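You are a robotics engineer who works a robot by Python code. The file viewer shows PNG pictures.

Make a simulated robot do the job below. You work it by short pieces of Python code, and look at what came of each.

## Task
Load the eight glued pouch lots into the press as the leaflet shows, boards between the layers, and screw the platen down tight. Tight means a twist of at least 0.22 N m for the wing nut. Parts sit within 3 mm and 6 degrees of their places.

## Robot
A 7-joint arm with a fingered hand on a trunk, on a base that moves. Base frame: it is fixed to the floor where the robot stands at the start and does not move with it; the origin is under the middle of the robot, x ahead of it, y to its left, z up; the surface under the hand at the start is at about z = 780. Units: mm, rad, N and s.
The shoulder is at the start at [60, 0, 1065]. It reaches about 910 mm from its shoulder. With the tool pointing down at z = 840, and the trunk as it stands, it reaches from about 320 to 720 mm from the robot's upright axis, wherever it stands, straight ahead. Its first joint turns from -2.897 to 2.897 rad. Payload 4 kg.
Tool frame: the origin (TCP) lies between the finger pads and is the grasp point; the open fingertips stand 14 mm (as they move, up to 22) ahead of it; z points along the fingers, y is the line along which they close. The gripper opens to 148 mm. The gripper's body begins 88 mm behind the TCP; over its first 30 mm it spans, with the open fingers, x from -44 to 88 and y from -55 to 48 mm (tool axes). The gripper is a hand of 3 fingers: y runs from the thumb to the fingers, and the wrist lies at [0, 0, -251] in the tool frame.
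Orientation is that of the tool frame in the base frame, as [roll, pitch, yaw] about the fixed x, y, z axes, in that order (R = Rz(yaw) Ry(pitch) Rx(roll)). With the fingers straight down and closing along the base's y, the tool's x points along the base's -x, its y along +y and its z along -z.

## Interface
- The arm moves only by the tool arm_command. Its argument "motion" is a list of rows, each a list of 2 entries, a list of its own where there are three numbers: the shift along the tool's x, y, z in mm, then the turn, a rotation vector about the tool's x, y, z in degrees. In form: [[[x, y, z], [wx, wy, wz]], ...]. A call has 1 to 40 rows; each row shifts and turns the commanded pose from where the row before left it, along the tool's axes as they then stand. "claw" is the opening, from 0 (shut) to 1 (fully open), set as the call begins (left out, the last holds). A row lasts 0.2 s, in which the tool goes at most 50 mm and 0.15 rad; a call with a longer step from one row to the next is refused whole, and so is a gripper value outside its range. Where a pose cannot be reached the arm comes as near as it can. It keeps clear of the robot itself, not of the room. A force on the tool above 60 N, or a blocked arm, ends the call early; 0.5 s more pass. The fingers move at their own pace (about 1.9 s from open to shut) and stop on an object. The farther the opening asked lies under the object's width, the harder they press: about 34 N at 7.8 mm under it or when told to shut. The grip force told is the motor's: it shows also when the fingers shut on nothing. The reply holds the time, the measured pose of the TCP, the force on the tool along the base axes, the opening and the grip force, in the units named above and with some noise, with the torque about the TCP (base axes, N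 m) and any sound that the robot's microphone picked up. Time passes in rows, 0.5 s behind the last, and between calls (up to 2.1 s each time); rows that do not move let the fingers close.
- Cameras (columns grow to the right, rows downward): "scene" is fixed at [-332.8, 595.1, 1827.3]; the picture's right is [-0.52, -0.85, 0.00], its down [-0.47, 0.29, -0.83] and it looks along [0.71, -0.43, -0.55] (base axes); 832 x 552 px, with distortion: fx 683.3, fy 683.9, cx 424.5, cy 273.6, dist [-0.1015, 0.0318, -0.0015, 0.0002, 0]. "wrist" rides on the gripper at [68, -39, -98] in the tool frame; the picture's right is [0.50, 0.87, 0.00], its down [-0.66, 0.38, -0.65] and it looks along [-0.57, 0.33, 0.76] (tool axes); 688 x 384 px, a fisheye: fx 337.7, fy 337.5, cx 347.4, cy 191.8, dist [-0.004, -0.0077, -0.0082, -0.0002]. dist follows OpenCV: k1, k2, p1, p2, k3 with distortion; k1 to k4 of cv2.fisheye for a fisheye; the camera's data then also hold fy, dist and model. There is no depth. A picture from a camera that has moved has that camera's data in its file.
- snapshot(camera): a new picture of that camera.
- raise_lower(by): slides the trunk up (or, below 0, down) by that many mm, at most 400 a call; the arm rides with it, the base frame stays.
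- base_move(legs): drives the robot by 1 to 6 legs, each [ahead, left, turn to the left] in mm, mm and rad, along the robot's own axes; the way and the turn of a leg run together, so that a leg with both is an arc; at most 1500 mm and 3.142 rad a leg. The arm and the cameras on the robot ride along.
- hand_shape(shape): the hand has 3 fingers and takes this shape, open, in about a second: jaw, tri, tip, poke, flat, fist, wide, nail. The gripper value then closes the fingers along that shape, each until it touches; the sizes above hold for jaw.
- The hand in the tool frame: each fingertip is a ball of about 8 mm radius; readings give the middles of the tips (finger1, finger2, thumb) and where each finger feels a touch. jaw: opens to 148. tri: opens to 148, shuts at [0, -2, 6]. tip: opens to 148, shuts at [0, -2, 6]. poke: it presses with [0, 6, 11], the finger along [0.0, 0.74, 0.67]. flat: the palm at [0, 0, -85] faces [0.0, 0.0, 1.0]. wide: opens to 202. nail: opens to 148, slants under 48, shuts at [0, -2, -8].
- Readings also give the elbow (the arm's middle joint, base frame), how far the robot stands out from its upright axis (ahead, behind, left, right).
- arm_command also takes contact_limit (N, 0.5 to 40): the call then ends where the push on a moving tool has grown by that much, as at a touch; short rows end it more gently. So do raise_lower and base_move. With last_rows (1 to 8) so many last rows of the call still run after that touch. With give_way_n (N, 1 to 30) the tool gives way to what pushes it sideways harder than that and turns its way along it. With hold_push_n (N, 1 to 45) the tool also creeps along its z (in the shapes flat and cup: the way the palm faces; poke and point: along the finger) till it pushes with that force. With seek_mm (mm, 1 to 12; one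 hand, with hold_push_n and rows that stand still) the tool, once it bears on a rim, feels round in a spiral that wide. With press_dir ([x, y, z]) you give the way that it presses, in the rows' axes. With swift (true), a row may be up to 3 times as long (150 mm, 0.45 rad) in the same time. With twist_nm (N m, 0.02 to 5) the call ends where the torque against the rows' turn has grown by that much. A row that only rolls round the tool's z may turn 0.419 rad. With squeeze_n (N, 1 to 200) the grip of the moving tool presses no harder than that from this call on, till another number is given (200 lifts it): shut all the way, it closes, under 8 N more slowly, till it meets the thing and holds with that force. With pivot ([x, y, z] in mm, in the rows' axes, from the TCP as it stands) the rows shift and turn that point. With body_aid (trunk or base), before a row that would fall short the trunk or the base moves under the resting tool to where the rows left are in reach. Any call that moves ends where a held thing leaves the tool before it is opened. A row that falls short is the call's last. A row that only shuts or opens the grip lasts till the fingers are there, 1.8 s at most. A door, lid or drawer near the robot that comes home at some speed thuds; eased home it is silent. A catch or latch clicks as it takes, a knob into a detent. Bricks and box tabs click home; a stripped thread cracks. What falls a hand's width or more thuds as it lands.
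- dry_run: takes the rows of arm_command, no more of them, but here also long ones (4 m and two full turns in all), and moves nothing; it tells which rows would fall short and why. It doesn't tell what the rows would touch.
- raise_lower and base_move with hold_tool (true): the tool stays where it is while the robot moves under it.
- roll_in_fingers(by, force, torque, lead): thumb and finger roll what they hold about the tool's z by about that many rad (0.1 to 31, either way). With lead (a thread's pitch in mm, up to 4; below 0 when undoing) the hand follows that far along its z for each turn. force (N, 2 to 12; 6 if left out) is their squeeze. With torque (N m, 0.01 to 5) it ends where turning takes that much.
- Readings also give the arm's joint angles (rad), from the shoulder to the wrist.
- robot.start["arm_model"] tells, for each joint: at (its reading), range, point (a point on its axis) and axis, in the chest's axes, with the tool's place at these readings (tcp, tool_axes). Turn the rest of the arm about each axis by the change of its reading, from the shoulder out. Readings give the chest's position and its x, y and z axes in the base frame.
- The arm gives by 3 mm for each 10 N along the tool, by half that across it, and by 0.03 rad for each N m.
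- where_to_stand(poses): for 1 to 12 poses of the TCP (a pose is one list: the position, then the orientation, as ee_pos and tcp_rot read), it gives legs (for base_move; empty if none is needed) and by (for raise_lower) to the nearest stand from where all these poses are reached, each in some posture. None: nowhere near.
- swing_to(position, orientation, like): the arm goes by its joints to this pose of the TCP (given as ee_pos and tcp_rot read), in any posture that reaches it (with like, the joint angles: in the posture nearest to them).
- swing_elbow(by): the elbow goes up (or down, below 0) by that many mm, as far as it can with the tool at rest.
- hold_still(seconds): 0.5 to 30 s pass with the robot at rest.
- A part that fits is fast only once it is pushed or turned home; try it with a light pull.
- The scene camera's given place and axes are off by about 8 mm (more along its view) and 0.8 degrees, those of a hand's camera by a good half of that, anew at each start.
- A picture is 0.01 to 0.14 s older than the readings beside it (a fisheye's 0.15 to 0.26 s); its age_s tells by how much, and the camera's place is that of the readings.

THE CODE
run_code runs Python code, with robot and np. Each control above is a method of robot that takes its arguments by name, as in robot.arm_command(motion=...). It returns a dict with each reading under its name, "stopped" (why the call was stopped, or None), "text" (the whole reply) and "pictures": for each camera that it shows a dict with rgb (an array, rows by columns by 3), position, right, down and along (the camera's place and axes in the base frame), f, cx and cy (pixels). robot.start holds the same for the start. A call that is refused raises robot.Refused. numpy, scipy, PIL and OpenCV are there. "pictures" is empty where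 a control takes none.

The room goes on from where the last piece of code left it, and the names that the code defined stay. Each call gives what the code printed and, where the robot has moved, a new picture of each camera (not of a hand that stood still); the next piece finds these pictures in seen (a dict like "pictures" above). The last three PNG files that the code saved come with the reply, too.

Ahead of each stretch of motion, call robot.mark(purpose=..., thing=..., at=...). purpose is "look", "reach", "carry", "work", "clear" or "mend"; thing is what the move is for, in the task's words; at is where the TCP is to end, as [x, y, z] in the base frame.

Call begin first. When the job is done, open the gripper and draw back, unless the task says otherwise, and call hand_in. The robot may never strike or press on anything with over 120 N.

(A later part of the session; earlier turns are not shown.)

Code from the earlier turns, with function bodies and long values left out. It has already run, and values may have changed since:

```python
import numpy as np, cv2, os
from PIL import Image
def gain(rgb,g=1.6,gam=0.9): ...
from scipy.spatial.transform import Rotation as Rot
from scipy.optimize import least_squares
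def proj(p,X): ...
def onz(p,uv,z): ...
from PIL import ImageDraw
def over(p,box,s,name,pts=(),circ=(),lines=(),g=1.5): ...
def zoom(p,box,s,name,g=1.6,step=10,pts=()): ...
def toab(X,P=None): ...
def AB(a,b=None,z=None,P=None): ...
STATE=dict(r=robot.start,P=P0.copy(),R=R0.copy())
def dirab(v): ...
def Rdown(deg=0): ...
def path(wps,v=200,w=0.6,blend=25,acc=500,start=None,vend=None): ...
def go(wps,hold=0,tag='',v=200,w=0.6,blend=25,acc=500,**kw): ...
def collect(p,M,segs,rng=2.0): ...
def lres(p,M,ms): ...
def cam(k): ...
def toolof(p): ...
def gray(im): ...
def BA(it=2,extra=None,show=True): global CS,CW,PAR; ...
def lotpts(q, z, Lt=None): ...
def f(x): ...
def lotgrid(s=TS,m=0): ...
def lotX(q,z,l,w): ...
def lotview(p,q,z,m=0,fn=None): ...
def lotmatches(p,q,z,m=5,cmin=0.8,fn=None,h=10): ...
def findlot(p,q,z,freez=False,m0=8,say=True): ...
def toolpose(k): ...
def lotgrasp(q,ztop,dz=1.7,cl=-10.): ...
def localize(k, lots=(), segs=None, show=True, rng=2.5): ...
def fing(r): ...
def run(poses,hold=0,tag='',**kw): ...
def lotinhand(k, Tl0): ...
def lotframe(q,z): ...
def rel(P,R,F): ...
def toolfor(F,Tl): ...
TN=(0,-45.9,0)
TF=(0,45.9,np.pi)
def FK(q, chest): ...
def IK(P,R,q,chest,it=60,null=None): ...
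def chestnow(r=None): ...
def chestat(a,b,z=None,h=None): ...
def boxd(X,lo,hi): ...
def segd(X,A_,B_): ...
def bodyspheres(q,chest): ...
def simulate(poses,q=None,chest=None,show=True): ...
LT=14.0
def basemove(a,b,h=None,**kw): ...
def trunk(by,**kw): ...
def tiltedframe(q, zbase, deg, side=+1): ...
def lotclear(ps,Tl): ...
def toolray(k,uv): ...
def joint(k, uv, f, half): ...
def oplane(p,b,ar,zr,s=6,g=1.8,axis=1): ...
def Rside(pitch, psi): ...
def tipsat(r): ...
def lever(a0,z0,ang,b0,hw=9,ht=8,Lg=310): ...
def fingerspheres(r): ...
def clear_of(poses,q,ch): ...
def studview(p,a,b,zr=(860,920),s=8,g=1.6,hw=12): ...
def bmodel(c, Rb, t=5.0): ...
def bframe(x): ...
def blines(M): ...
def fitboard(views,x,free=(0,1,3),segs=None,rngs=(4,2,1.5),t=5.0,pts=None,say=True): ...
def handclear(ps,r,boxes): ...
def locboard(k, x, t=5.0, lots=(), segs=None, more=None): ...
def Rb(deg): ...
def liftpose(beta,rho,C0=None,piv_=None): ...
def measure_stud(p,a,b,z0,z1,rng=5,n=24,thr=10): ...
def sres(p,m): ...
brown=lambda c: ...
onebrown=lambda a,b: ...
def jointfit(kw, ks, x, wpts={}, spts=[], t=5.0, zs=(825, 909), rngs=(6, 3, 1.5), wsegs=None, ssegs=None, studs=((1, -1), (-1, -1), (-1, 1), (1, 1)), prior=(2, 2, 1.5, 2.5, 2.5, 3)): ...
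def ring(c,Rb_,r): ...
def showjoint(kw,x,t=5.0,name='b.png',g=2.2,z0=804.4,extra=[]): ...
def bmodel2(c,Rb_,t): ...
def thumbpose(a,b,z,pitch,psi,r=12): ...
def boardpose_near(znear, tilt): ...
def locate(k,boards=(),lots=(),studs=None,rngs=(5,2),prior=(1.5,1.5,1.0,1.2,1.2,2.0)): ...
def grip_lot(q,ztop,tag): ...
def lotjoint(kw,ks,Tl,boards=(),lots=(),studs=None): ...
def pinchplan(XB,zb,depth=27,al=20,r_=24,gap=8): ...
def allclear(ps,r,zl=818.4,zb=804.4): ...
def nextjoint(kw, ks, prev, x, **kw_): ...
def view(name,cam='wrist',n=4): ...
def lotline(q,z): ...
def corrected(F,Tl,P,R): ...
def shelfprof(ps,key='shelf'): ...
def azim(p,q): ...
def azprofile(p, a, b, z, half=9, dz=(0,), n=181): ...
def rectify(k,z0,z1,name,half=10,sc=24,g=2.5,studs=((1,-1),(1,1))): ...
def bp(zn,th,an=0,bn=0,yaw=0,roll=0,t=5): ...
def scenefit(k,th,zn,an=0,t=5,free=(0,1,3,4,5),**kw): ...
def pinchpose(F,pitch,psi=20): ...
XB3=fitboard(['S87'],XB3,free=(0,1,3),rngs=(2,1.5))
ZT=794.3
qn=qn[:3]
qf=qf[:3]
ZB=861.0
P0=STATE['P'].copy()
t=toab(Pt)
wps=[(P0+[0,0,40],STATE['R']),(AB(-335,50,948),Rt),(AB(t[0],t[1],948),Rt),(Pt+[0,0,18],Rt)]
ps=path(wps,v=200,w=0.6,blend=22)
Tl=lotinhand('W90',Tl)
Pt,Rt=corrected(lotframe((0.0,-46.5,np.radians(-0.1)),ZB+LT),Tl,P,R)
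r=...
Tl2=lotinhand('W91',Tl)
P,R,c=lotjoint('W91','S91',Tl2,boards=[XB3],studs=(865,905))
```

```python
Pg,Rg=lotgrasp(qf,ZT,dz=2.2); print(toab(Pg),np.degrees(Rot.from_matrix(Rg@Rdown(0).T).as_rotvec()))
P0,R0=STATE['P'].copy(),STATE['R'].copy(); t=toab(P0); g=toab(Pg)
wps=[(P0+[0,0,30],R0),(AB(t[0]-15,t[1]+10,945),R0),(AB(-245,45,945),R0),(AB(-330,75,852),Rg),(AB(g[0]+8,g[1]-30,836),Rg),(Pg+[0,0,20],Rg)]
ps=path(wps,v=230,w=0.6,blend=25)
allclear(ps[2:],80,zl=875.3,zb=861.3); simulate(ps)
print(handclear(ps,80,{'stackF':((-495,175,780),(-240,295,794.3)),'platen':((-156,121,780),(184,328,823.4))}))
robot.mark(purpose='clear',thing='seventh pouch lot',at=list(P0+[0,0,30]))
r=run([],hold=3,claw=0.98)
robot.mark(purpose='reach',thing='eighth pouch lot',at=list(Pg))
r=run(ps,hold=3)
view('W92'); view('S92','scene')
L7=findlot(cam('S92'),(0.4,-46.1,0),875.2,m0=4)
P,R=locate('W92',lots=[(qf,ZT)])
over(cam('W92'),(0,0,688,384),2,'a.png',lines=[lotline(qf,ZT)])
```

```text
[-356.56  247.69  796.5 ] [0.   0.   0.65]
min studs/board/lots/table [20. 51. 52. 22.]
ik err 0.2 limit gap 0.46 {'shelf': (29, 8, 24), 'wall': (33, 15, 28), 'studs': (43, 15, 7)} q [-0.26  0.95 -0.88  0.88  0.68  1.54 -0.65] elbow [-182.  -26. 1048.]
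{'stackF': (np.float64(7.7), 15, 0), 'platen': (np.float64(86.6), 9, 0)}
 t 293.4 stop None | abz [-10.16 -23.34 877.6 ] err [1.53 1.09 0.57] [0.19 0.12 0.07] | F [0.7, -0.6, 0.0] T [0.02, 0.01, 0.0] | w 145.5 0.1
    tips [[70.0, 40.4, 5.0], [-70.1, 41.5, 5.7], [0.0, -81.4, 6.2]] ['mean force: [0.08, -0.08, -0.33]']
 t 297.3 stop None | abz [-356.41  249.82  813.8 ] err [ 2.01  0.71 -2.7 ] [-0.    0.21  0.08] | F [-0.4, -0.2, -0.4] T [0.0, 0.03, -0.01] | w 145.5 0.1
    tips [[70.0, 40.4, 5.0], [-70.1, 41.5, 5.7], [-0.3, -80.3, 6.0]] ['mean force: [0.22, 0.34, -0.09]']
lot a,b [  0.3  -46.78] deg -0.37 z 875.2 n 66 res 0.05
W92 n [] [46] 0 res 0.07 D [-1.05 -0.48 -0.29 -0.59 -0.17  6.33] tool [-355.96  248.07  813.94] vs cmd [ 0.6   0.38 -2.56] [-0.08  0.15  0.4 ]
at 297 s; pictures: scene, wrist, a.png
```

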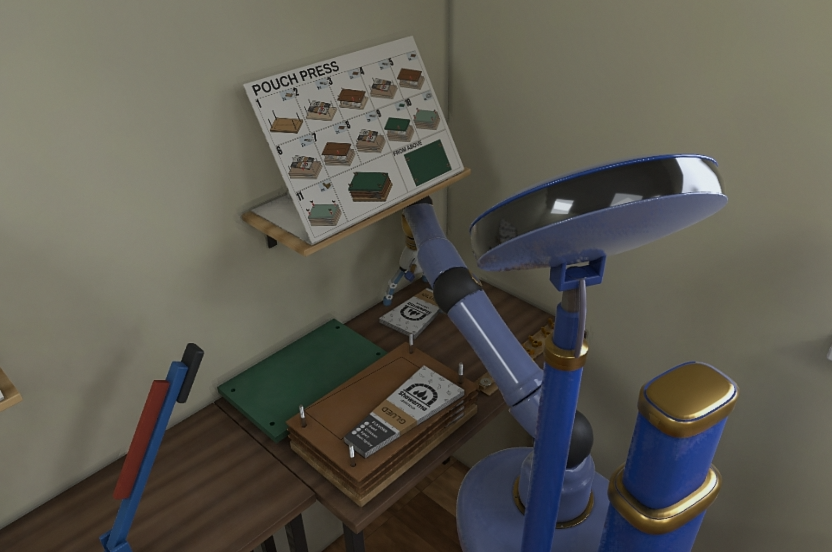

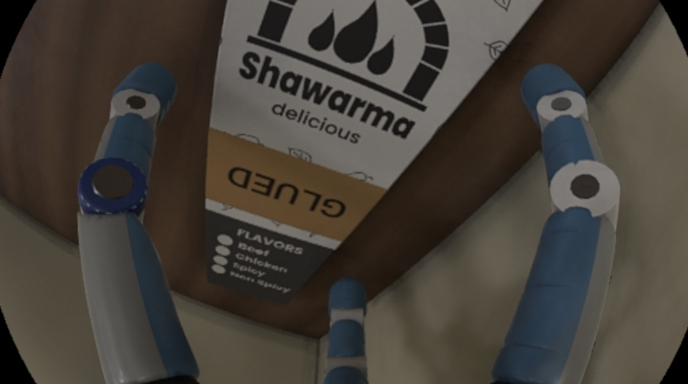

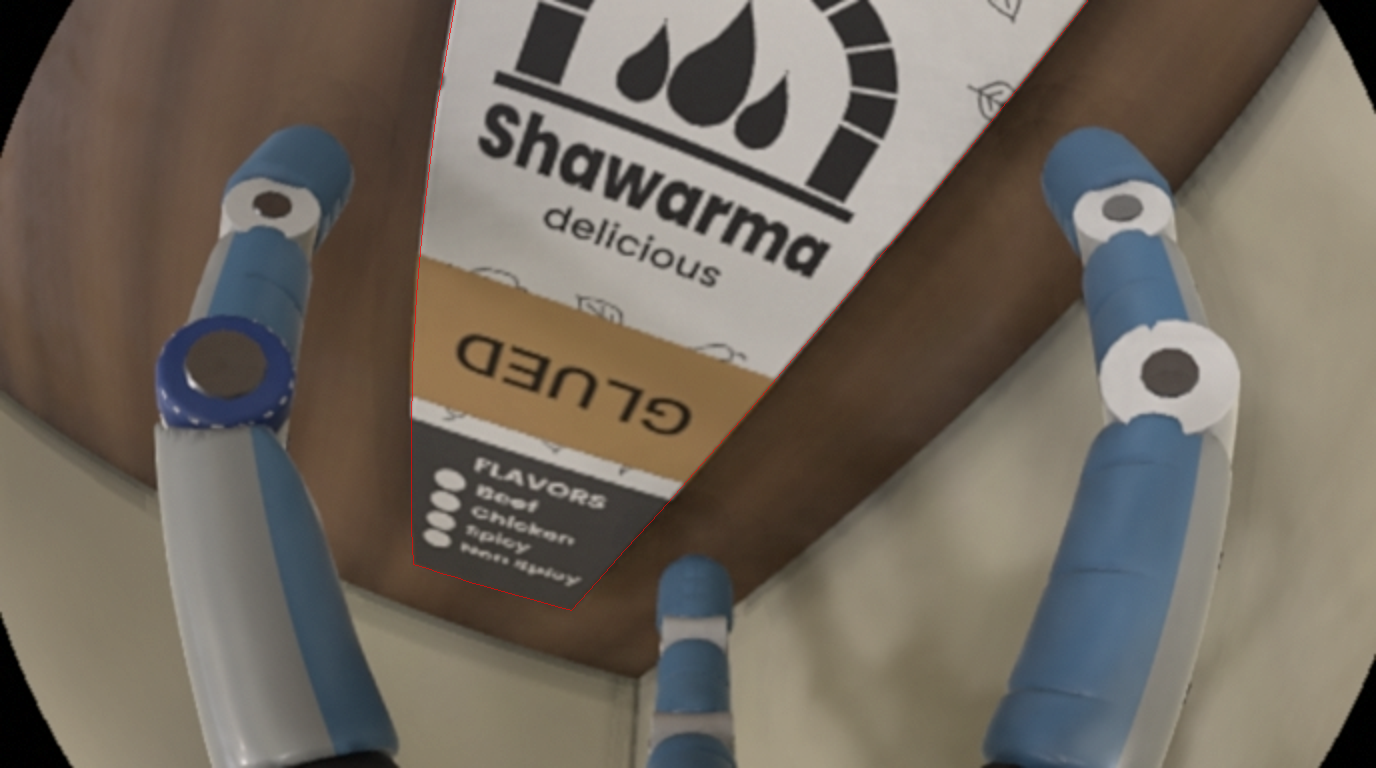

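```python
Tl=grip_lot(qf,ZT+1.8,'W93')
ZB=861.1
F=tiltedframe((-0.6,46.2,np.pi),ZB,9.0); Pt,Rt=toolfor(F,Tl); t=toab(Pt); print(t)
Pf,Rf=toolfor(lotframe(TF,ZB+LT),Tl); tf=toab(Pf)
P0=STATE['P'].copy(); g=toab(P0)
wps=[(P0+[0,0,32],STATE['R']),(AB(g[0]+5,85,846),STATE['R']),(AB(-330,42,948),STATE['R']),(AB(tf[0],42,948),Rf),(AB(tf[0],45,908),Rf),(Pt+dirab([0,-2,7]),Rt)]
ps=path(wps,v=200,w=0.6,blend=16)
print(lotclear(ps,Tl)); print(shelfprof(ps))
print(handclear(ps,59,{'near':((-122,-101,842),(124,-4,875.3)),'b3':((-164,-104,780),(165,104,861.3))}))
def lotlow(P,R):
    l=np.array([-122.5,-122.5,122.5,122.5]); w=np.array([54.85,-54.85,28.4,-28.4]); X=toab(P+(Tl[0]+np.c_[l,w,np.full(4,14*np.sign(Tl[1][2,2]))]@Tl[1].T)@R.T); return X.round(1)
for p_ in ps[-4:]: print(lotlow(*p_).tolist())
```

```text
t 298.7 stop None | abz [-355.77  250.51  796.7 ] err [ 1.07  1.09 -1.6 ] [-0.11  0.18  0.08] | F [-0.6, -0.8, -0.6] T [0.02, 0.0, -0.03] | w 145.5 0.0
    tips [[70.0, 40.4, 5.0], [-70.1, 41.5, 5.7], [-0.3, -80.3, 6.0]] []
 t 302.6 stop None | abz [-355.84  250.39  796.8 ] err [ 0.97  0.99 -1.5 ] [-0.08  0.07  0.08] | F [0.2, 0.5, -0.2] T [-0.04, -0.01, 0.04] | w 89.3 18.3
    tips [[37.4, 26.2, 6.1], [-39.4, 24.9, 6.2], [0.6, -69.5, 5.2]] ['mean force: [0.15, -0.12, -0.01]', 'touch: [[38.2, 22.6, 5.9], [-38.7, 21.1, 6.5], [1.0, -65.3, 4.3]]']
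lot a,b [-367.83  231.64] deg 173.89 z 795.37 n 45 res 0.14
in hand [-12.45 -19.07   1.85] l [-0.9956, 0.0935, 0.0028] w [-0.0936, -0.9956, -0.005] n 45 res 0.07
[  9.72  69.09 880.34]
[137. 130. 110. 100.  95.  92.  82.  72.  62.  31.  18.  18.  19.  19.  20.  22.  25.  24.  23.  20.  20.]
[73. 53. 46. 41. 41. 40. 26. 27. 39. 40. 40. 40. 41. 41. 41. 41. 41. 40. 27.  4.  2.]
{'near': (np.float64(10.4), 19, 12), 'b3': (np.float64(7.1), 20, 0)}
[[122.1, -32.1, 919.6], [122.1, 77.6, 919.6], [-122.9, -5.6, 919.6], [-122.9, 51.2, 919.6]]
[[122.4, -25.7, 891.2], [122.4, 83.9, 887.4], [-122.6, 0.7, 889.4], [-122.6, 57.5, 887.4]]
[[121.9, -14.0, 886.6], [122.0, 94.9, 873.3], [-123.0, 12.1, 880.2], [-123.0, 68.4, 873.3]]
[[121.8, -9.3, 885.2], [121.9, 99.0, 868.1], [-123.2, 16.5, 876.9], [-123.1, 72.6, 868.1]]
at 303 s; pictures: scene, wrist
```

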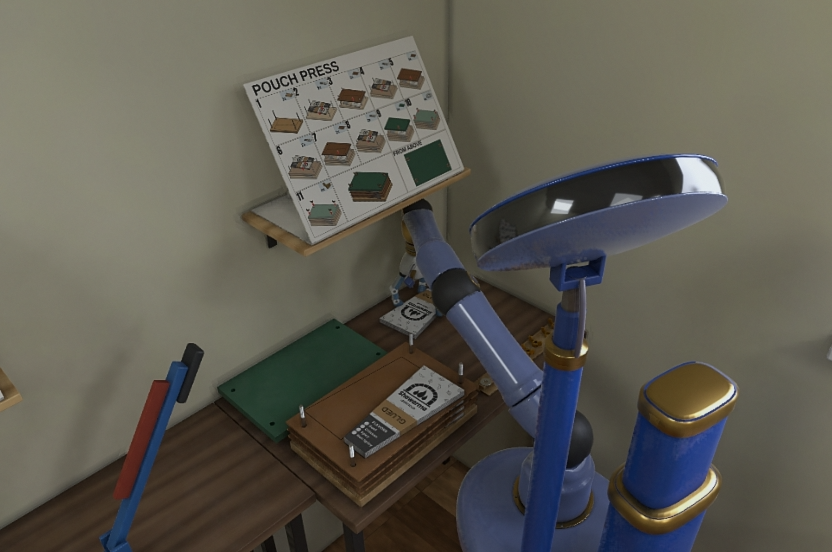

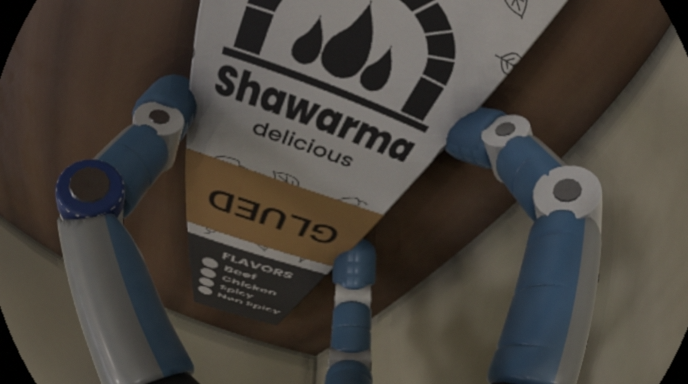

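```python
Pm,Rm=toolfor(tiltedframe((-0.6,46.2,np.pi),ZB,5.5),Tl)
wps=[(P0+[0,0,32],STATE['R']),(AB(g[0]+5,85,846),STATE['R']),(AB(-330,42,948),STATE['R']),(AB(tf[0],45,948),Rf),(AB(tf[0],58,908),Rf),(Pm+dirab([0,1,10]),Rm)]
ps=path(wps,v=200,w=0.6,blend=14)
print(lotclear(ps,Tl)); print(shelfprof(ps),shelfprof([(Pt,Rt)]))
print(handclear(ps,59,{'near':((-122,-101,842),(124,-4,875.3)),'b3':((-164,-104,780),(165,104,861.3))}))
for p_ in ps[-3:]: print(lotlow(*p_).tolist())
assert shelfprof(ps).min()>6
robot.mark(purpose='carry',thing='eighth pouch lot',at=list(Pt))
r=run(ps,hold=3)
view('W94'); view('S94','scene')
P,R=locate('W94',boards=[XB3],lots=[(L7[:3],875.2)],studs=(878,905))
Tl=lotinhand('W94',Tl)
P,R,c=lotjoint('W94','S94',Tl,boards=[XB3],lots=[(L7[:3],875.2)],studs=(878,905))
print(lotlow(P,R))
```

```text
[137. 130. 109. 100.  94.  92.  80.  70.  56.  24.  18.  18.  18.  19.  20.  22.  26.  21.  20.  20.]
[73. 52. 46. 41. 40. 40. 24. 30. 40. 40. 40. 39. 39. 39. 39. 39. 38. 29. 10.  5.] [7.]
{'near': (np.float64(10.7), 19, 12), 'b3': (np.float64(10.6), 19, 0)}
[[122.5, -20.6, 903.2], [122.5, 89.1, 903.1], [-122.5, 5.9, 903.2], [-122.5, 62.7, 903.1]]
[[122.1, -10.9, 885.5], [122.1, 98.6, 878.9], [-122.9, 15.4, 882.3], [-122.9, 72.1, 878.9]]
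[[121.8, -7.2, 881.6], [121.9, 102.0, 871.1], [-123.1, 19.1, 876.5], [-123.1, 75.6, 871.1]]
Traceback (most recent call last):
  File "code159", line 7, in <module>
    assert shelfprof(ps).min()>6
           ^^^^^^^^^^^^^^^^^^^^^
AssertionError
at 303 s; pictures: none, as the robot has not moved
```

```python
Pm,Rm=toolfor(tiltedframe((-0.6,46.2,np.pi),ZB,4.5),Tl)
wps=[(P0+[0,0,32],STATE['R']),(AB(g[0]+5,85,846),STATE['R']),(AB(-330,42,948),STATE['R']),(AB(tf[0],45,948),Rf),(AB(tf[0],60,903),Rf),(Pm+dirab([0,1,8.5]),Rm)]
ps=path(wps,v=200,w=0.6,blend=14)
print(lotclear(ps,Tl)); print(shelfprof(ps))
print(handclear(ps,59,{'near':((-122,-101,842),(124,-4,875.3)),'b3':((-164,-104,780),(165,104,861.3))}))
for p_ in ps[-3:]: print(lotlow(*p_).tolist())
assert shelfprof(ps).min()>7
robot.mark(purpose='carry',thing='eighth pouch lot',at=list(Pt))
r=run(ps,hold=3)
view('W94'); view('S94','scene')
P,R=locate('W94',boards=[XB3],lots=[(L7[:3],875.2)],studs=(878,905))
Tl=lotinhand('W94',Tl)
P,R,c=lotjoint('W94','S94',Tl,boards=[XB3],lots=[(L7[:3],875.2)],studs=(878,905))
print(lotlow(P,R))
```

```text
[137. 130. 109. 100.  94.  92.  80.  70.  56.  24.  18.  18.  18.  19.  20.  22.  26.  21.  20.  20.]
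[73. 52. 46. 41. 40. 40. 24. 30. 40. 40. 40. 39. 39. 39. 39. 39. 38. 29. 15. 10.]
{'near': (np.float64(8.6), 19, 12), 'b3': (np.float64(9.2), 19, 0)}
[[122.5, -20.5, 903.5], [122.5, 89.2, 903.5], [-122.5, 6.0, 903.5], [-122.5, 62.8, 903.5]]
[[122.2, -10.9, 882.2], [122.2, 98.7, 877.5], [-122.8, 15.5, 880.0], [-122.8, 72.3, 877.5]]
[[121.9, -7.3, 878.2], [121.9, 102.0, 869.6], [-123.1, 19.0, 874.0], [-123.1, 75.6, 869.6]]
 t 307.3 stop None | abz [  7.51  70.04 886.9 ] err [ 1.96 -1.91 -0.34] [ 0.26 -0.05 -0.04] | F [0.1, -0.7, -1.4] T [0.0, -0.01, 0.01] | w 88.8 18.3
    tips [[36.2, 26.8, 6.3], [-39.4, 25.5, 6.0], [0.6, -69.5, 5.2]] ['mean force: [-0.01, 0.28, -1.05]', 'touch: [[37.0, 21.9, 6.1], [-40.0, 20.5, 5.9], [1.6, -64.9, 3.1]]']
W94 n [6] [19] 20 res 0.1 D [ 0.02  0.56 -0.1  -1.1   0.12  0.36] tool [  8.75  70.3  887.67] vs cmd [-1.12  1.65  0.44] [ 0.33 -0.05 -0.09]
in hand [-12.5  -19.94   1.54] l [-0.9969, 0.0788, 0.002] w [-0.0788, -0.9969, -0.0074] n 45 res 0.06
W94 scene n 54 studs 20 D [-0.67  0.35 -0.11 -0.41 -2.01  2.56] tool [  8.8   69.96 887.71] lot [ -1.79  48.88 887.49] deg -179.18 tilts [-0.69  4.35]
[[ 121.6   -5.1  879.2]
 [ 120.1  104.3  870.8]
 [-123.7   17.8  874.2]
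 [-124.5   74.4  869.9]]
at 307 s; pictures: scene, wrist
```

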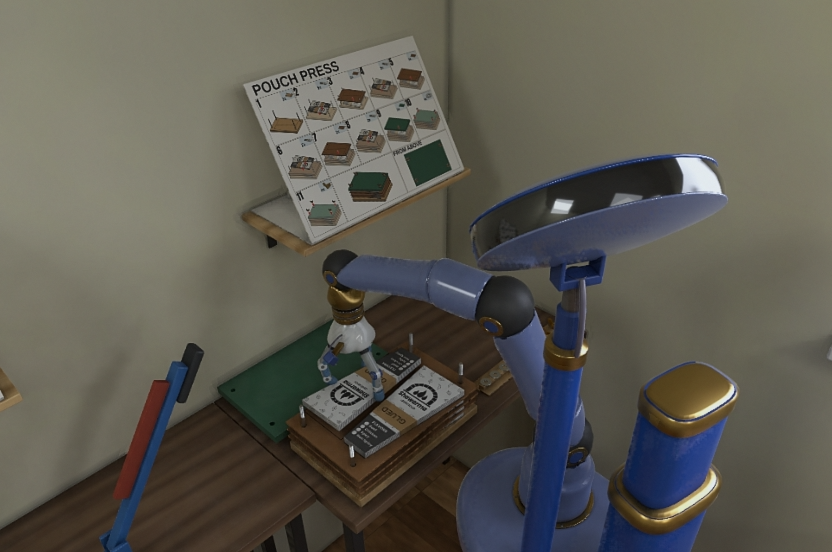

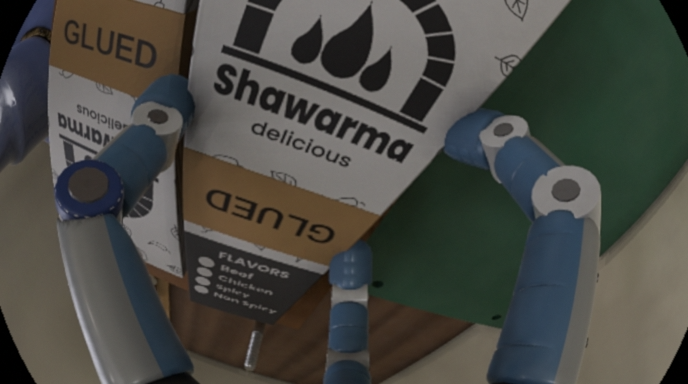

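```python
F=tiltedframe((-0.5,46.3,np.pi),ZB,8.7)
Pt,Rt=corrected(F,Tl,P,R); print(toab(Pt))
Pm,Rm=corrected(tiltedframe((-0.5,46.3,np.pi),ZB+4.5,6.5),Tl,P,R)
ps=path([(Pm,Rm),(Pt+[0,0,1.8],Rt)],v=15,w=0.08,acc=150,blend=2); print(shelfprof(ps))
r=run(ps,contact_limit=2)
if not r['stopped']: r=run([(Pt+[0,0,z],Rt) for z in(0.9,0.2,-0.5)],hold=3,contact_limit=2)
view('W95'); view('S95','scene')
Tl2=lotinhand('W95',Tl); P,R,c=lotjoint('W95','S95',Tl2,boards=[XB3],lots=[(L7[:3],875.2)],studs=(878,905))
print('want',toab(F[0])); print(lotlow(P,R))
```

```text
[ 11.18  68.45 879.42]
[9. 9. 8. 7. 7.]
 t 308.7 stop None | abz [ 11.48  70.3  881.4 ] err [1.71 0.78 0.18] [-0.12 -0.01  0.11] | F [0.3, -0.9, -1.8] T [0.01, 0.01, 0.0] | w 88.8 18.0
    tips [[36.2, 26.8, 6.3], [-39.4, 25.5, 6.0], [0.6, -69.5, 5.2]] ['touch: [[37.3, 21.9, 5.8], [-39.8, 19.4, 6.0], [0.6, -65.3, 3.5]]']
 t 310.1 stop None | abz [ 10.49  70.13 879.6 ] err [ 1.81 -0.22  0.68] [-0.01  0.01  0.11] | F [-0.1, 0.9, -0.5] T [0.02, -0.05, 0.03] | w 88.8 17.9
    tips [[37.5, 25.7, 5.2], [-39.4, 25.5, 6.0], [0.6, -69.5, 5.2]] ['mean force: [-0.36, -0.12, -0.36]', 'touch: [[37.7, 22.1, 4.6], [-39.7, 20.5, 6.5], [1.1, -66.9, 2.9]]']
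in hand [-12.7  -20.11   1.33] l [-0.9971, 0.0756, 0.0055] w [-0.0756, -0.9971, -0.002] n 45 res 0.06
W95 scene n 55 studs 23 D [-1.67  0.17 -0.16 -0.46 -2.12  2.79] tool [ 10.97  69.36 879.71] lot [ -0.23  48.4  881.35] deg 179.93 tilts [-0.77  8.41]
want [ -0.78  48.88 881.2 ]
[[ 122.2   -8.4  876.9]
 [ 122.9  100.   860.2]
 [-122.6   19.   870.3]
 [-122.2   75.1  861.7]]
at 310 s; pictures: scene, wrist
```

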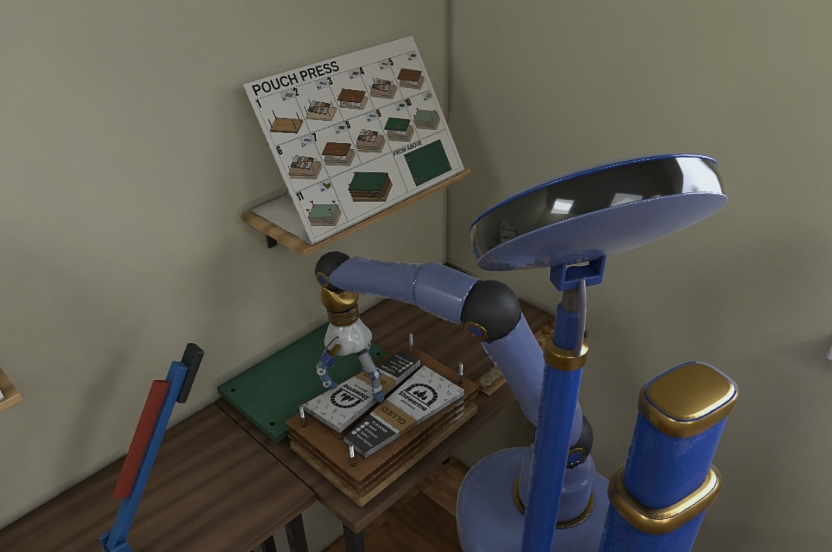

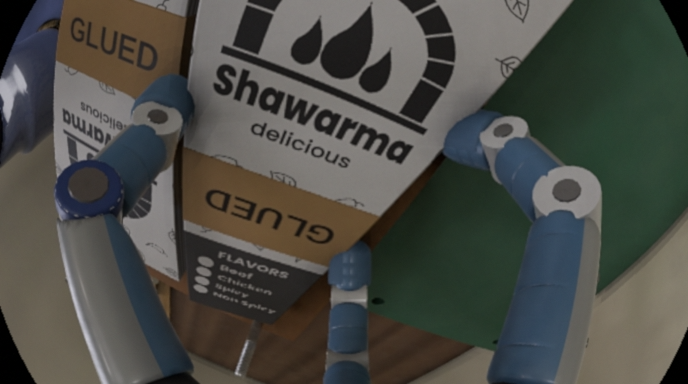

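```python
robot.mark(purpose='clear',thing='eighth pouch lot',at=list(STATE['P']))
r=run([],hold=4,claw=0.94)
view('S96','scene'); view('W96')
L8=findlot(cam('S96'),(0.5,45.5,np.pi),875.2,m0=4); L7=findlot(cam('S96'),L7[:3],875.2,m0=4)
P,R=locate('W96',lots=[(L7[:3],875.2),(L8[:3],875.2)],studs=(878,905))
zoom(cam('S87'),(205,310,400,450),7,'a.png')
```

```text
t 312.5 stop None | abz [ 10.49  70.13 879.1 ] err [ 1.81 -0.22  0.18] [-0.12 -0.01  0.11] | F [0.2, 0.3, 0.2] T [-0.01, -0.08, 0.0] | w 140.2 0.1
    tips [[67.4, 39.3, 5.5], [-67.9, 39.2, 6.0], [0.0, -76.5, 6.2]] ['mean force: [-0.12, -0.11, 1.01]', 'touch: [-, [-68.6, 39.7, 13.4], -]']
lot a,b [ 0.49 45.08] deg 180.19 z 875.2 n 56 res 0.05
lot a,b [  0.35 -46.75] deg -0.36 z 875.2 n 63 res 0.04
W96 n [] [15, 46] 28 res 0.08 D [-1.23 -0.08  0.26  0.26 -0.55  3.55] tool [ 11.04  69.41 879.06] vs cmd [-0.15  0.96  0.14] [-0.18 -0.17  0.36]
at 313 s; pictures: scene, wrist, a.png
```

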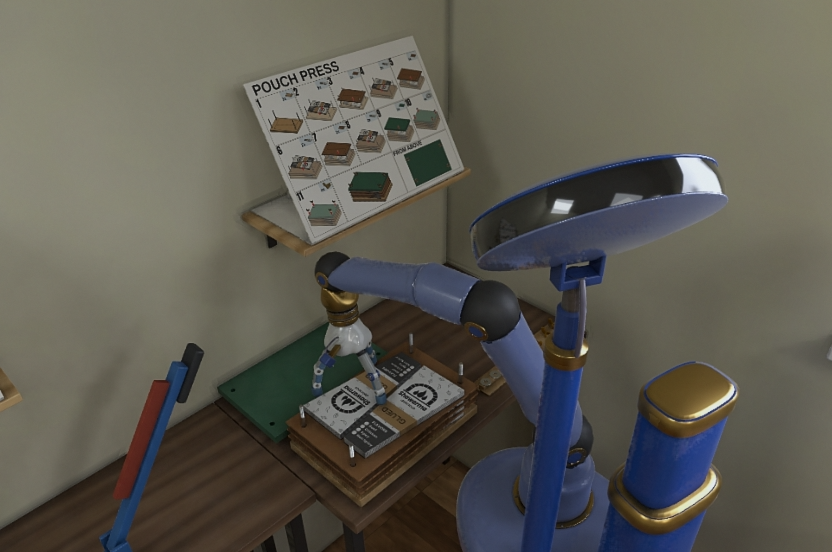

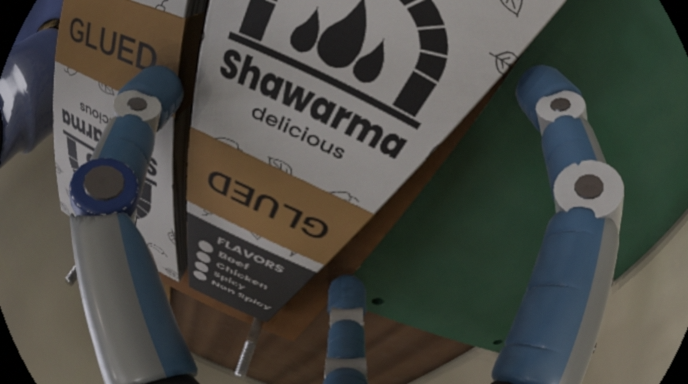

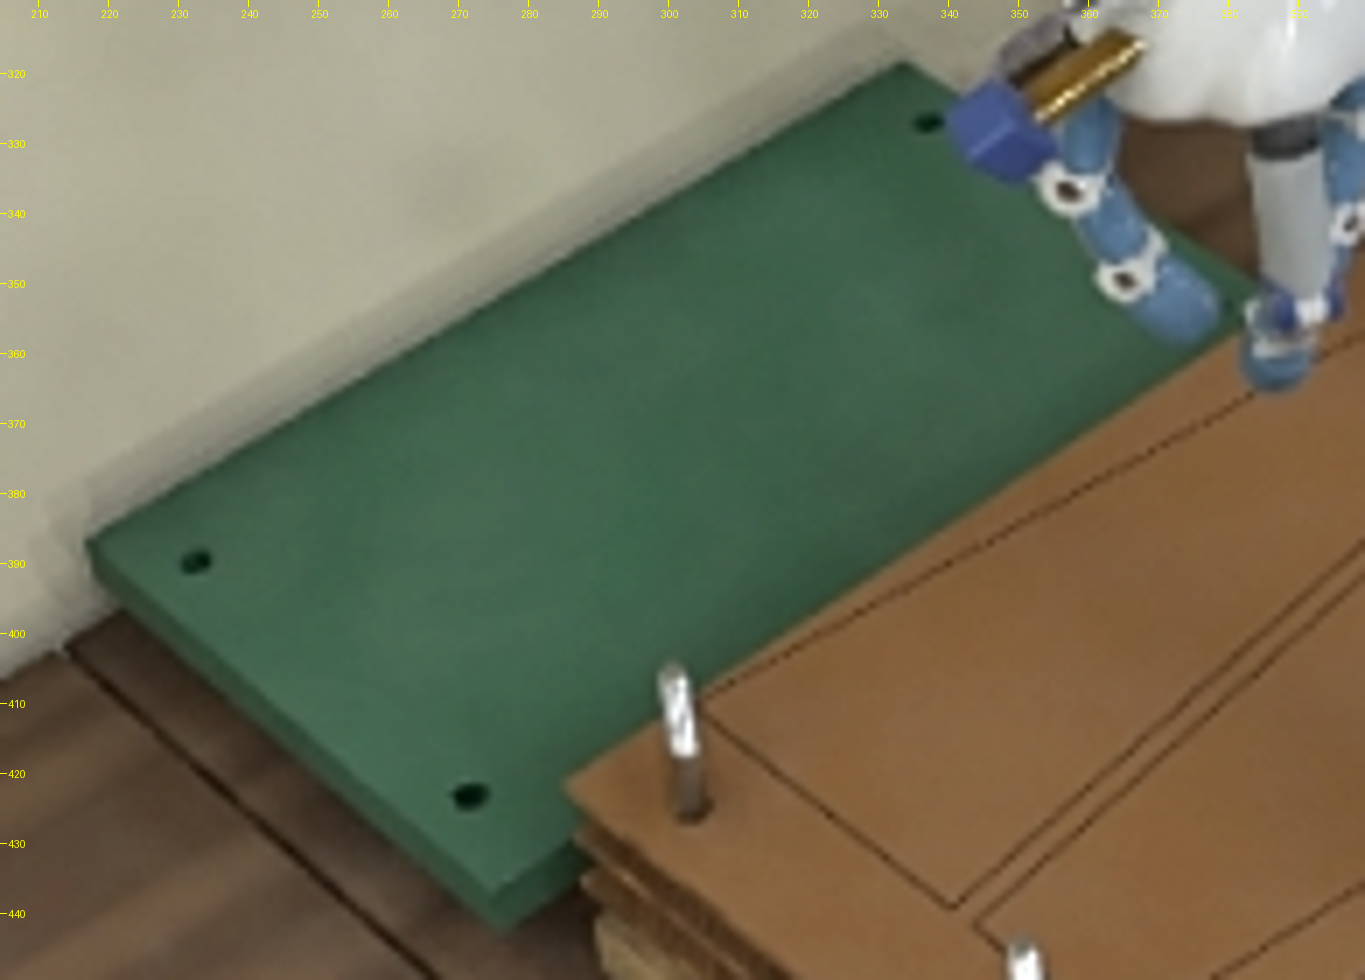

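```python
def toolview(k,name,xpl=0.0,sc=10,g=2.0):
    p=cam(k); P,R=toolpose(k)
    ys=np.arange(10,-90,-1/sc); zs=np.arange(-85,25,1/sc); Y,Z=np.meshgrid(ys,zs,indexing='ij')
    X=P+np.stack([np.full(Y.shape,xpl),Y,Z],-1).reshape(-1,3)@R.T; uv=proj(p,X).reshape(*Y.shape,2).astype(np.float32)
    I=cv2.remap(gain(p['rgb'],g),uv[...,0],uv[...,1],cv2.INTER_CUBIC); im=Image.fromarray(I); D=ImageDraw.Draw(im,'RGBA')
    for y in range(0,-90,-10): v=(10-y)*sc; D.line([0,v,im.width,v],fill=(0,255,255,70)); D.text((2,v),str(y),fill=(255,255,0,255))
    for z in range(-80,25,10): u=(z+85)*sc; D.line([u,0,u,im.height],fill=(0,255,255,70)); D.text((u+2,2),str(z),fill=(255,255,0,255))
    im.save(name)
toolview('W78','a.png',0); toolview('W75','b.png',0)
zoom(cam('W76'),(440,0,640,130),7,'c.png',g=2.2)
```

```text
at 313 s; pictures: a.png, b.png, c.png
```

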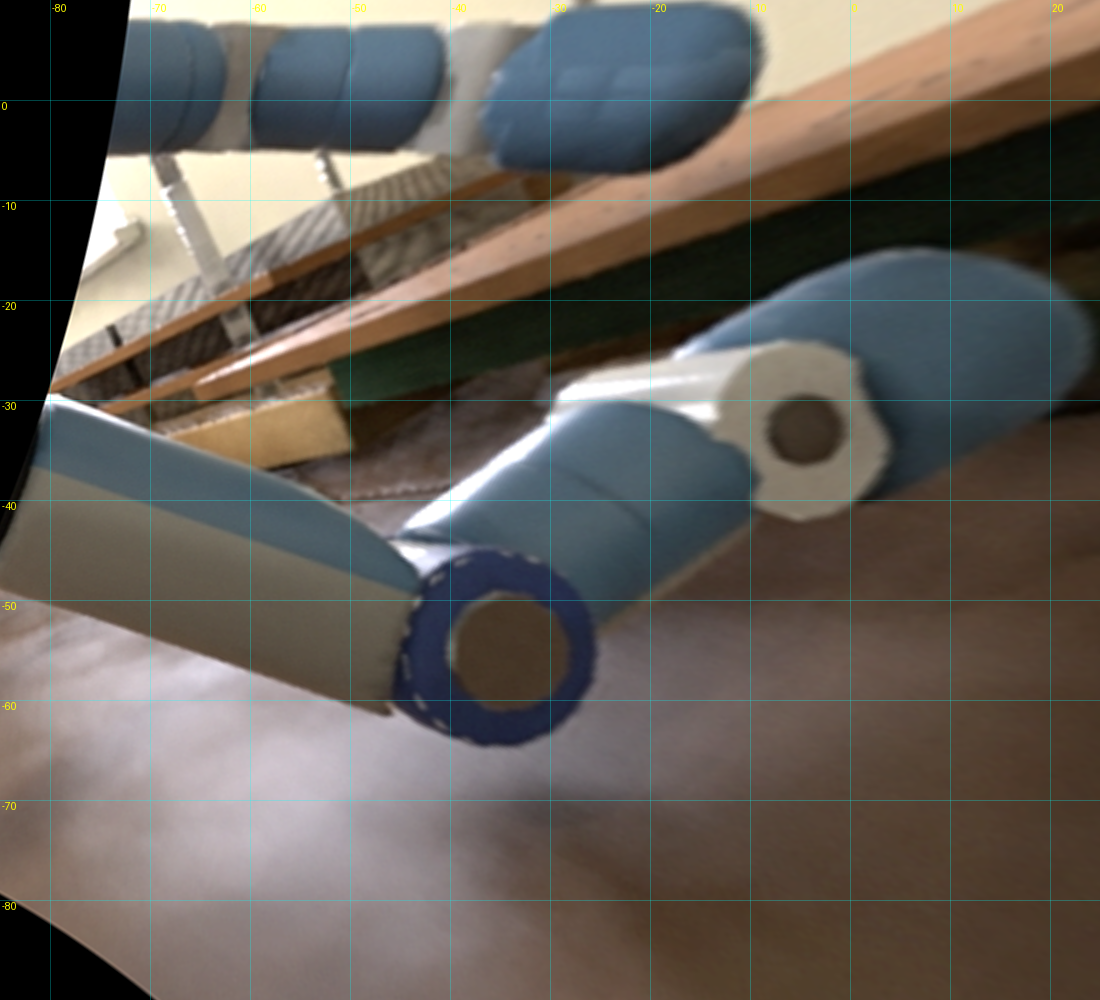

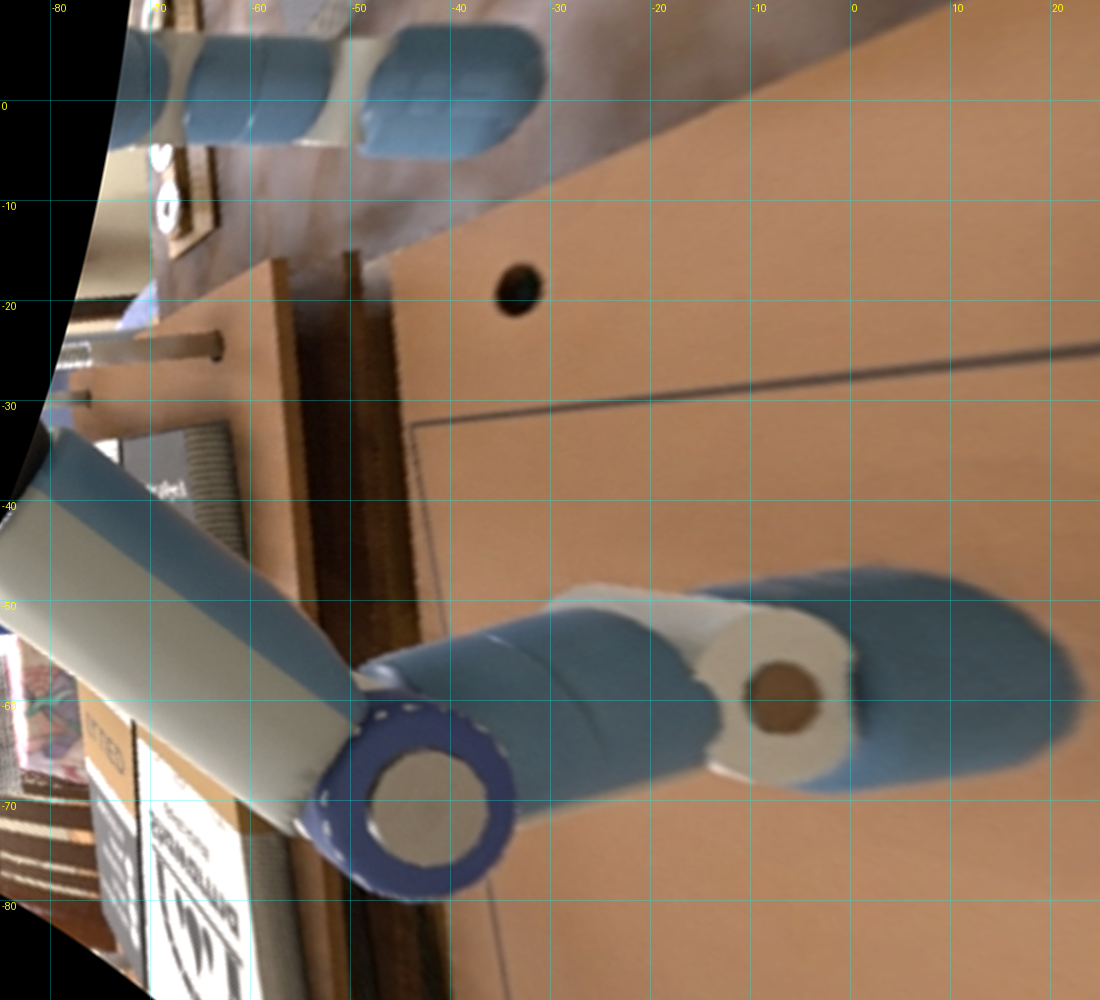

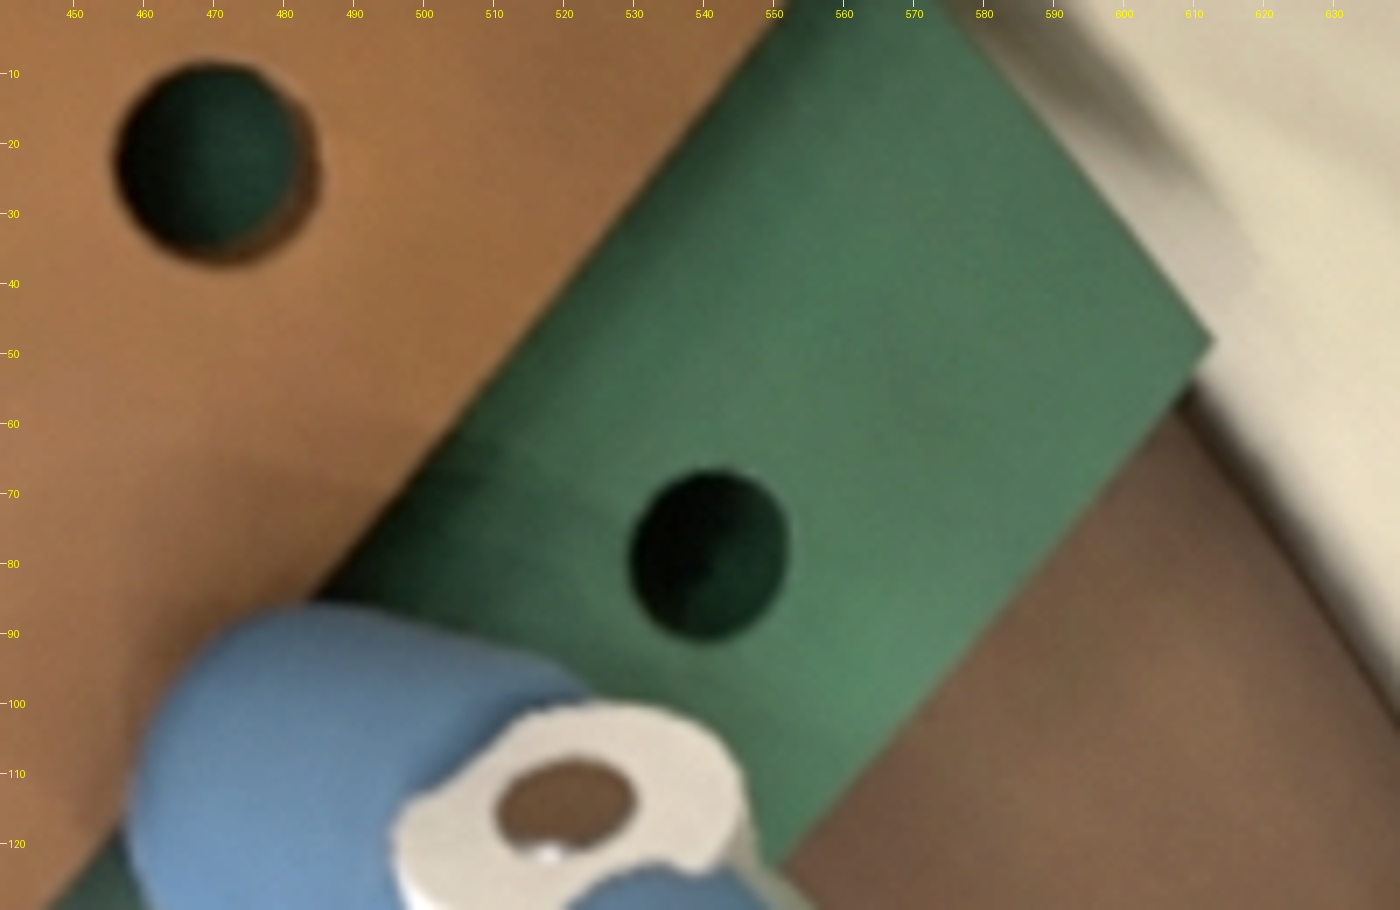

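```python
p=cam('W76')
for q in [(529.3,79.5),(552.3,77),(542,66.5),(540,91.7),(613,48.3)]: print(toab(np.ravel(onz(p,np.array(q,float),818.4))))
s=cam('S87')
for q in [(232.3,389.7),(271.6,423.2),(337,327),(216.6,386.8),(275.3,437.6),(333.3,318.2)]: print(toab(np.ravel(onz(s,np.array(q,float),818.4))))
```

```text
[-123.1   291.27  818.4 ]
[-130.36  298.67  818.4 ]
[-123.71  298.76  818.4 ]
[-130.45  290.59  818.4 ]
[-144.52  328.35  818.4 ]
[166.27 294.43 818.4 ]
[166.52 154.5  818.4 ]
[-127.04  294.8   818.4 ]
[184.69 326.59 818.4 ]
[184.73 117.84 818.4 ]
[-143.3   327.29  818.4 ]
at 313 s; pictures: none, as the robot has not moved
```

```python
def holecentre(p,uv,rad=4.0):
    im=p['rgb'].astype(float).sum(-1); u,v=uv
    for it in range(3):
        U,V=np.meshgrid(np.arange(int(u)-7,int(u)+9),np.arange(int(v)-7,int(v)+9)); d=np.hypot(U-u,(V-v)*1.25)
        bg=np.median(im[V,U][(d>rad)&(d<rad+2)]); w=np.clip((bg-im[V,U])/bg-0.12,0,0.5)*(d<rad)
        if w.sum()<1: return None
        u,v=(w*U).sum()/w.sum(),(w*V).sum()/w.sum()
    ringc=p['rgb'][V,U][(d>rad)&(d<rad+2)].astype(float)
    if np.mean(ringc[:,1]>ringc[:,0]*1.15)<0.95: return None
    return np.array([u,v])
isg=lambda c:(c[:,1]>1.2*c[:,0])&(c[:,1]>1.1*c[:,2])
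gtest=lambda ca,cb:isg(ca)^isg(cb)
PSEG=[('cFL','cFR','edge',gtest),('cFR','cNR','edge',gtest),('uNL','uFL','edge',gtest),('uNR','uNL','edge',gtest),('cNL','cFL','edge',lambda a,b:isg(a)&isg(b)),('cNL','cNR','edge',lambda a,b:isg(a)&isg(b))]
def fitplaten(k,x,free=(0,1,3),rngs=(5,3,1.5),holes=('NR','NL','FR','FL'),show=None):
    x=np.array(x,float); free=list(free); p=cam(k)
    for rng in rngs:
        M=bmodel(*bframe(x),18); ms=collect(p,M,PSEG,rng=rng); hs={}
        if rng<=3:
            for n in holes:
                h=holecentre(p,proj(p,M['h'+n]))
                if h is not None: hs[n]=h
        def f(y):
            xx=x.copy(); xx[free]=y; M=bmodel(*bframe(xx),18)
            return np.concatenate([lres(p,M,ms)]+[4*(proj(p,M['h'+n])-h) for n,h in hs.items()])
        sol=least_squares(f,x[free],loss='cauchy',f_scale=1.0 if rng>2 else 0.4,x_scale='jac'); x[free]=sol.x
    M=bmodel(*bframe(x),18)
    print('platen',x,[(m[0],m[1],len(m[2]),np.median(lres(p,M,[m])).round(2)) for m in ms],{n:(proj(p,M['h'+n])-h).round(2) for n,h in hs.items()})
    if show: over(p,show,1400/(show[2]-show[0]),'a.png',lines=platlines(x))
    return x
def platlines(x):
    c,Rb_=bframe(x); M=bmodel(c,Rb_,18)
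    return [[M[a+k] for k in('NR','NL','FL','FR','NR')] for a in 'cu']+[ring(M[a+k],Rb_,5.25) for k in('NR','NL','FR','FL') for a in 'hg']
XP=fitplaten('S87',[19.7,224.5,818.4,0,0,0]); XP=fitplaten('S92',XP,show=(205,310,400,450)); fitplaten('S86',XP)
```

```text
platen [ 20.03 224.37 818.4   -0.04   0.     0.  ] [('cFL', 'cFR', 45, np.float64(0.03)), ('cFR', 'cNR', 3, np.float64(0.28)), ('uNL', 'uFL', 20, np.float64(0.0)), ('uNR', 'uNL', 2, np.float64(0.13)), ('cNL', 'cFL', 24, np.float64(0.12)), ('cNL', 'cNR', 2, np.float64(-0.52))] {'NL': array([-0.18,  0.  ]), 'FR': array([-0.1 ,  0.04]), 'FL': array([-0.4 ,  0.06])}
platen [ 19.9  224.34 818.4   -0.07   0.     0.  ] [('cFL', 'cFR', 45, np.float64(0.03)), ('cFR', 'cNR', 19, np.float64(0.27)), ('uNL', 'uFL', 20, np.float64(0.06)), ('uNR', 'uNL', 2, np.float64(0.08)), ('cNL', 'cFL', 24, np.float64(0.19)), ('cNL', 'cNR', 2, np.float64(-0.48))] {'NL': array([-0.13, -0.03]), 'FR': array([-0.19,  0.04]), 'FL': array([-0.37,  0.07])}
platen [ 19.96 224.4  818.4   -0.04   0.     0.  ] [('cFL', 'cFR', 45, np.float64(0.02)), ('cFR', 'cNR', 15, np.float64(0.26)), ('uNL', 'uFL', 20, np.float64(0.04)), ('cNL', 'cFL', 23, np.float64(0.13))] {'NL': array([-0.24, -0.06]), 'FR': array([-0.2 ,  0.07]), 'FL': array([-0.38,  0.05])}
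at 313 s; pictures: a.png
```

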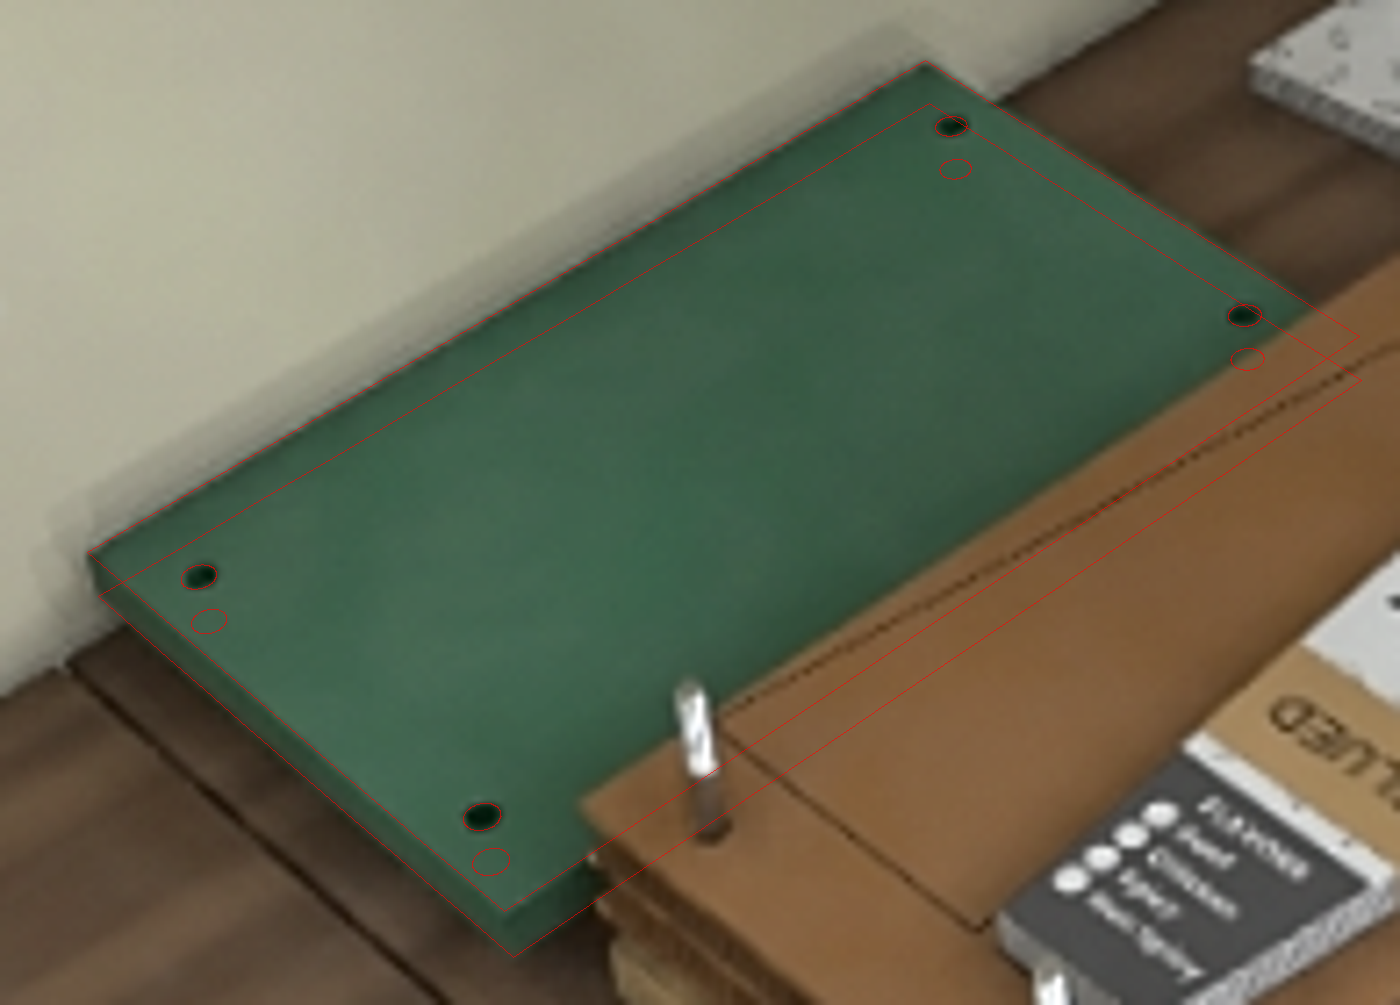

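```python
def fingerspheres(r):
    rm=np.interp(r,[8,24,55,82],[46.5,52.9,66.8,68]); zm=np.interp(r,[8,24,55,82],[-38,-43.3,-49.7,-51]); out=[]
    for er in([0.866,0.5,0],[-0.866,0.5,0],[0,-1,0]):
        er=np.array(er); m=er*rm+[0,0,zm]; t=er*r+[0,0,6]; b=er*36+[0,0,-92]
        u=(m-t)/np.linalg.norm(m-t); n=-er+u*(er@u); n/=np.linalg.norm(n); d=t+24.6*u+3.1*n
        out+=[t,0.5*(t+d),d,0.5*(d+m),m,0.5*(m+b)]
    return np.array(out),np.tile([8.3,8.3,8.3,8.5,9.2,10.5],3)
P0,R0=STATE['P'].copy(),STATE['R'].copy(); th=np.array([0,-76.5,6]); T0=P0+R0@th
Ru=Rf.copy()
wps=[(T0+[0,0,4]-Rot.from_matrix([R0,Ru]).mean().as_matrix()@th,Rot.from_matrix([R0,Ru]).mean().as_matrix()),(T0+dirab([0,-4,12])-Ru@th,Ru),(AB(15,50,945),Ru)]
ps=path(wps,v=120,w=0.3,blend=5); print(shelfprof(ps))
for p_ in ps: print(toab(p_[0]).round(),{k:float(v[0]) for k,v in handclear([p_],77,{'near':((-122,-101,842),(124,-4,875.3)),'far':((-122,-4,842),(124,88,875.3)),'b3':((-164,-104,780),(165,104,861.3))}).items()})
allclear(ps,77)
```

```text
[ 8.  9. 17. 24. 30. 33.]
[ 11.  68. 882.] {'near': 2.1, 'far': 3.0, 'b3': 2.1}
[ 11.  68. 889.] {'near': 5.0, 'far': 5.3, 'b3': 11.2}
[ 10.  65. 899.] {'near': 10.5, 'far': 11.4, 'b3': 22.9}
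[ 12.  60. 915.] {'near': 25.3, 'far': 26.3, 'b3': 39.3}
[ 14.  53. 936.] {'near': 45.5, 'far': 46.3, 'b3': 59.5}
[ 15.  50. 945.] {'near': 55.0, 'far': 55.8, 'b3': 69.0}
min studs/board/lots/table [66. 59. 45. 83.]
at 313 s; pictures: none, as the robot has not moved
```

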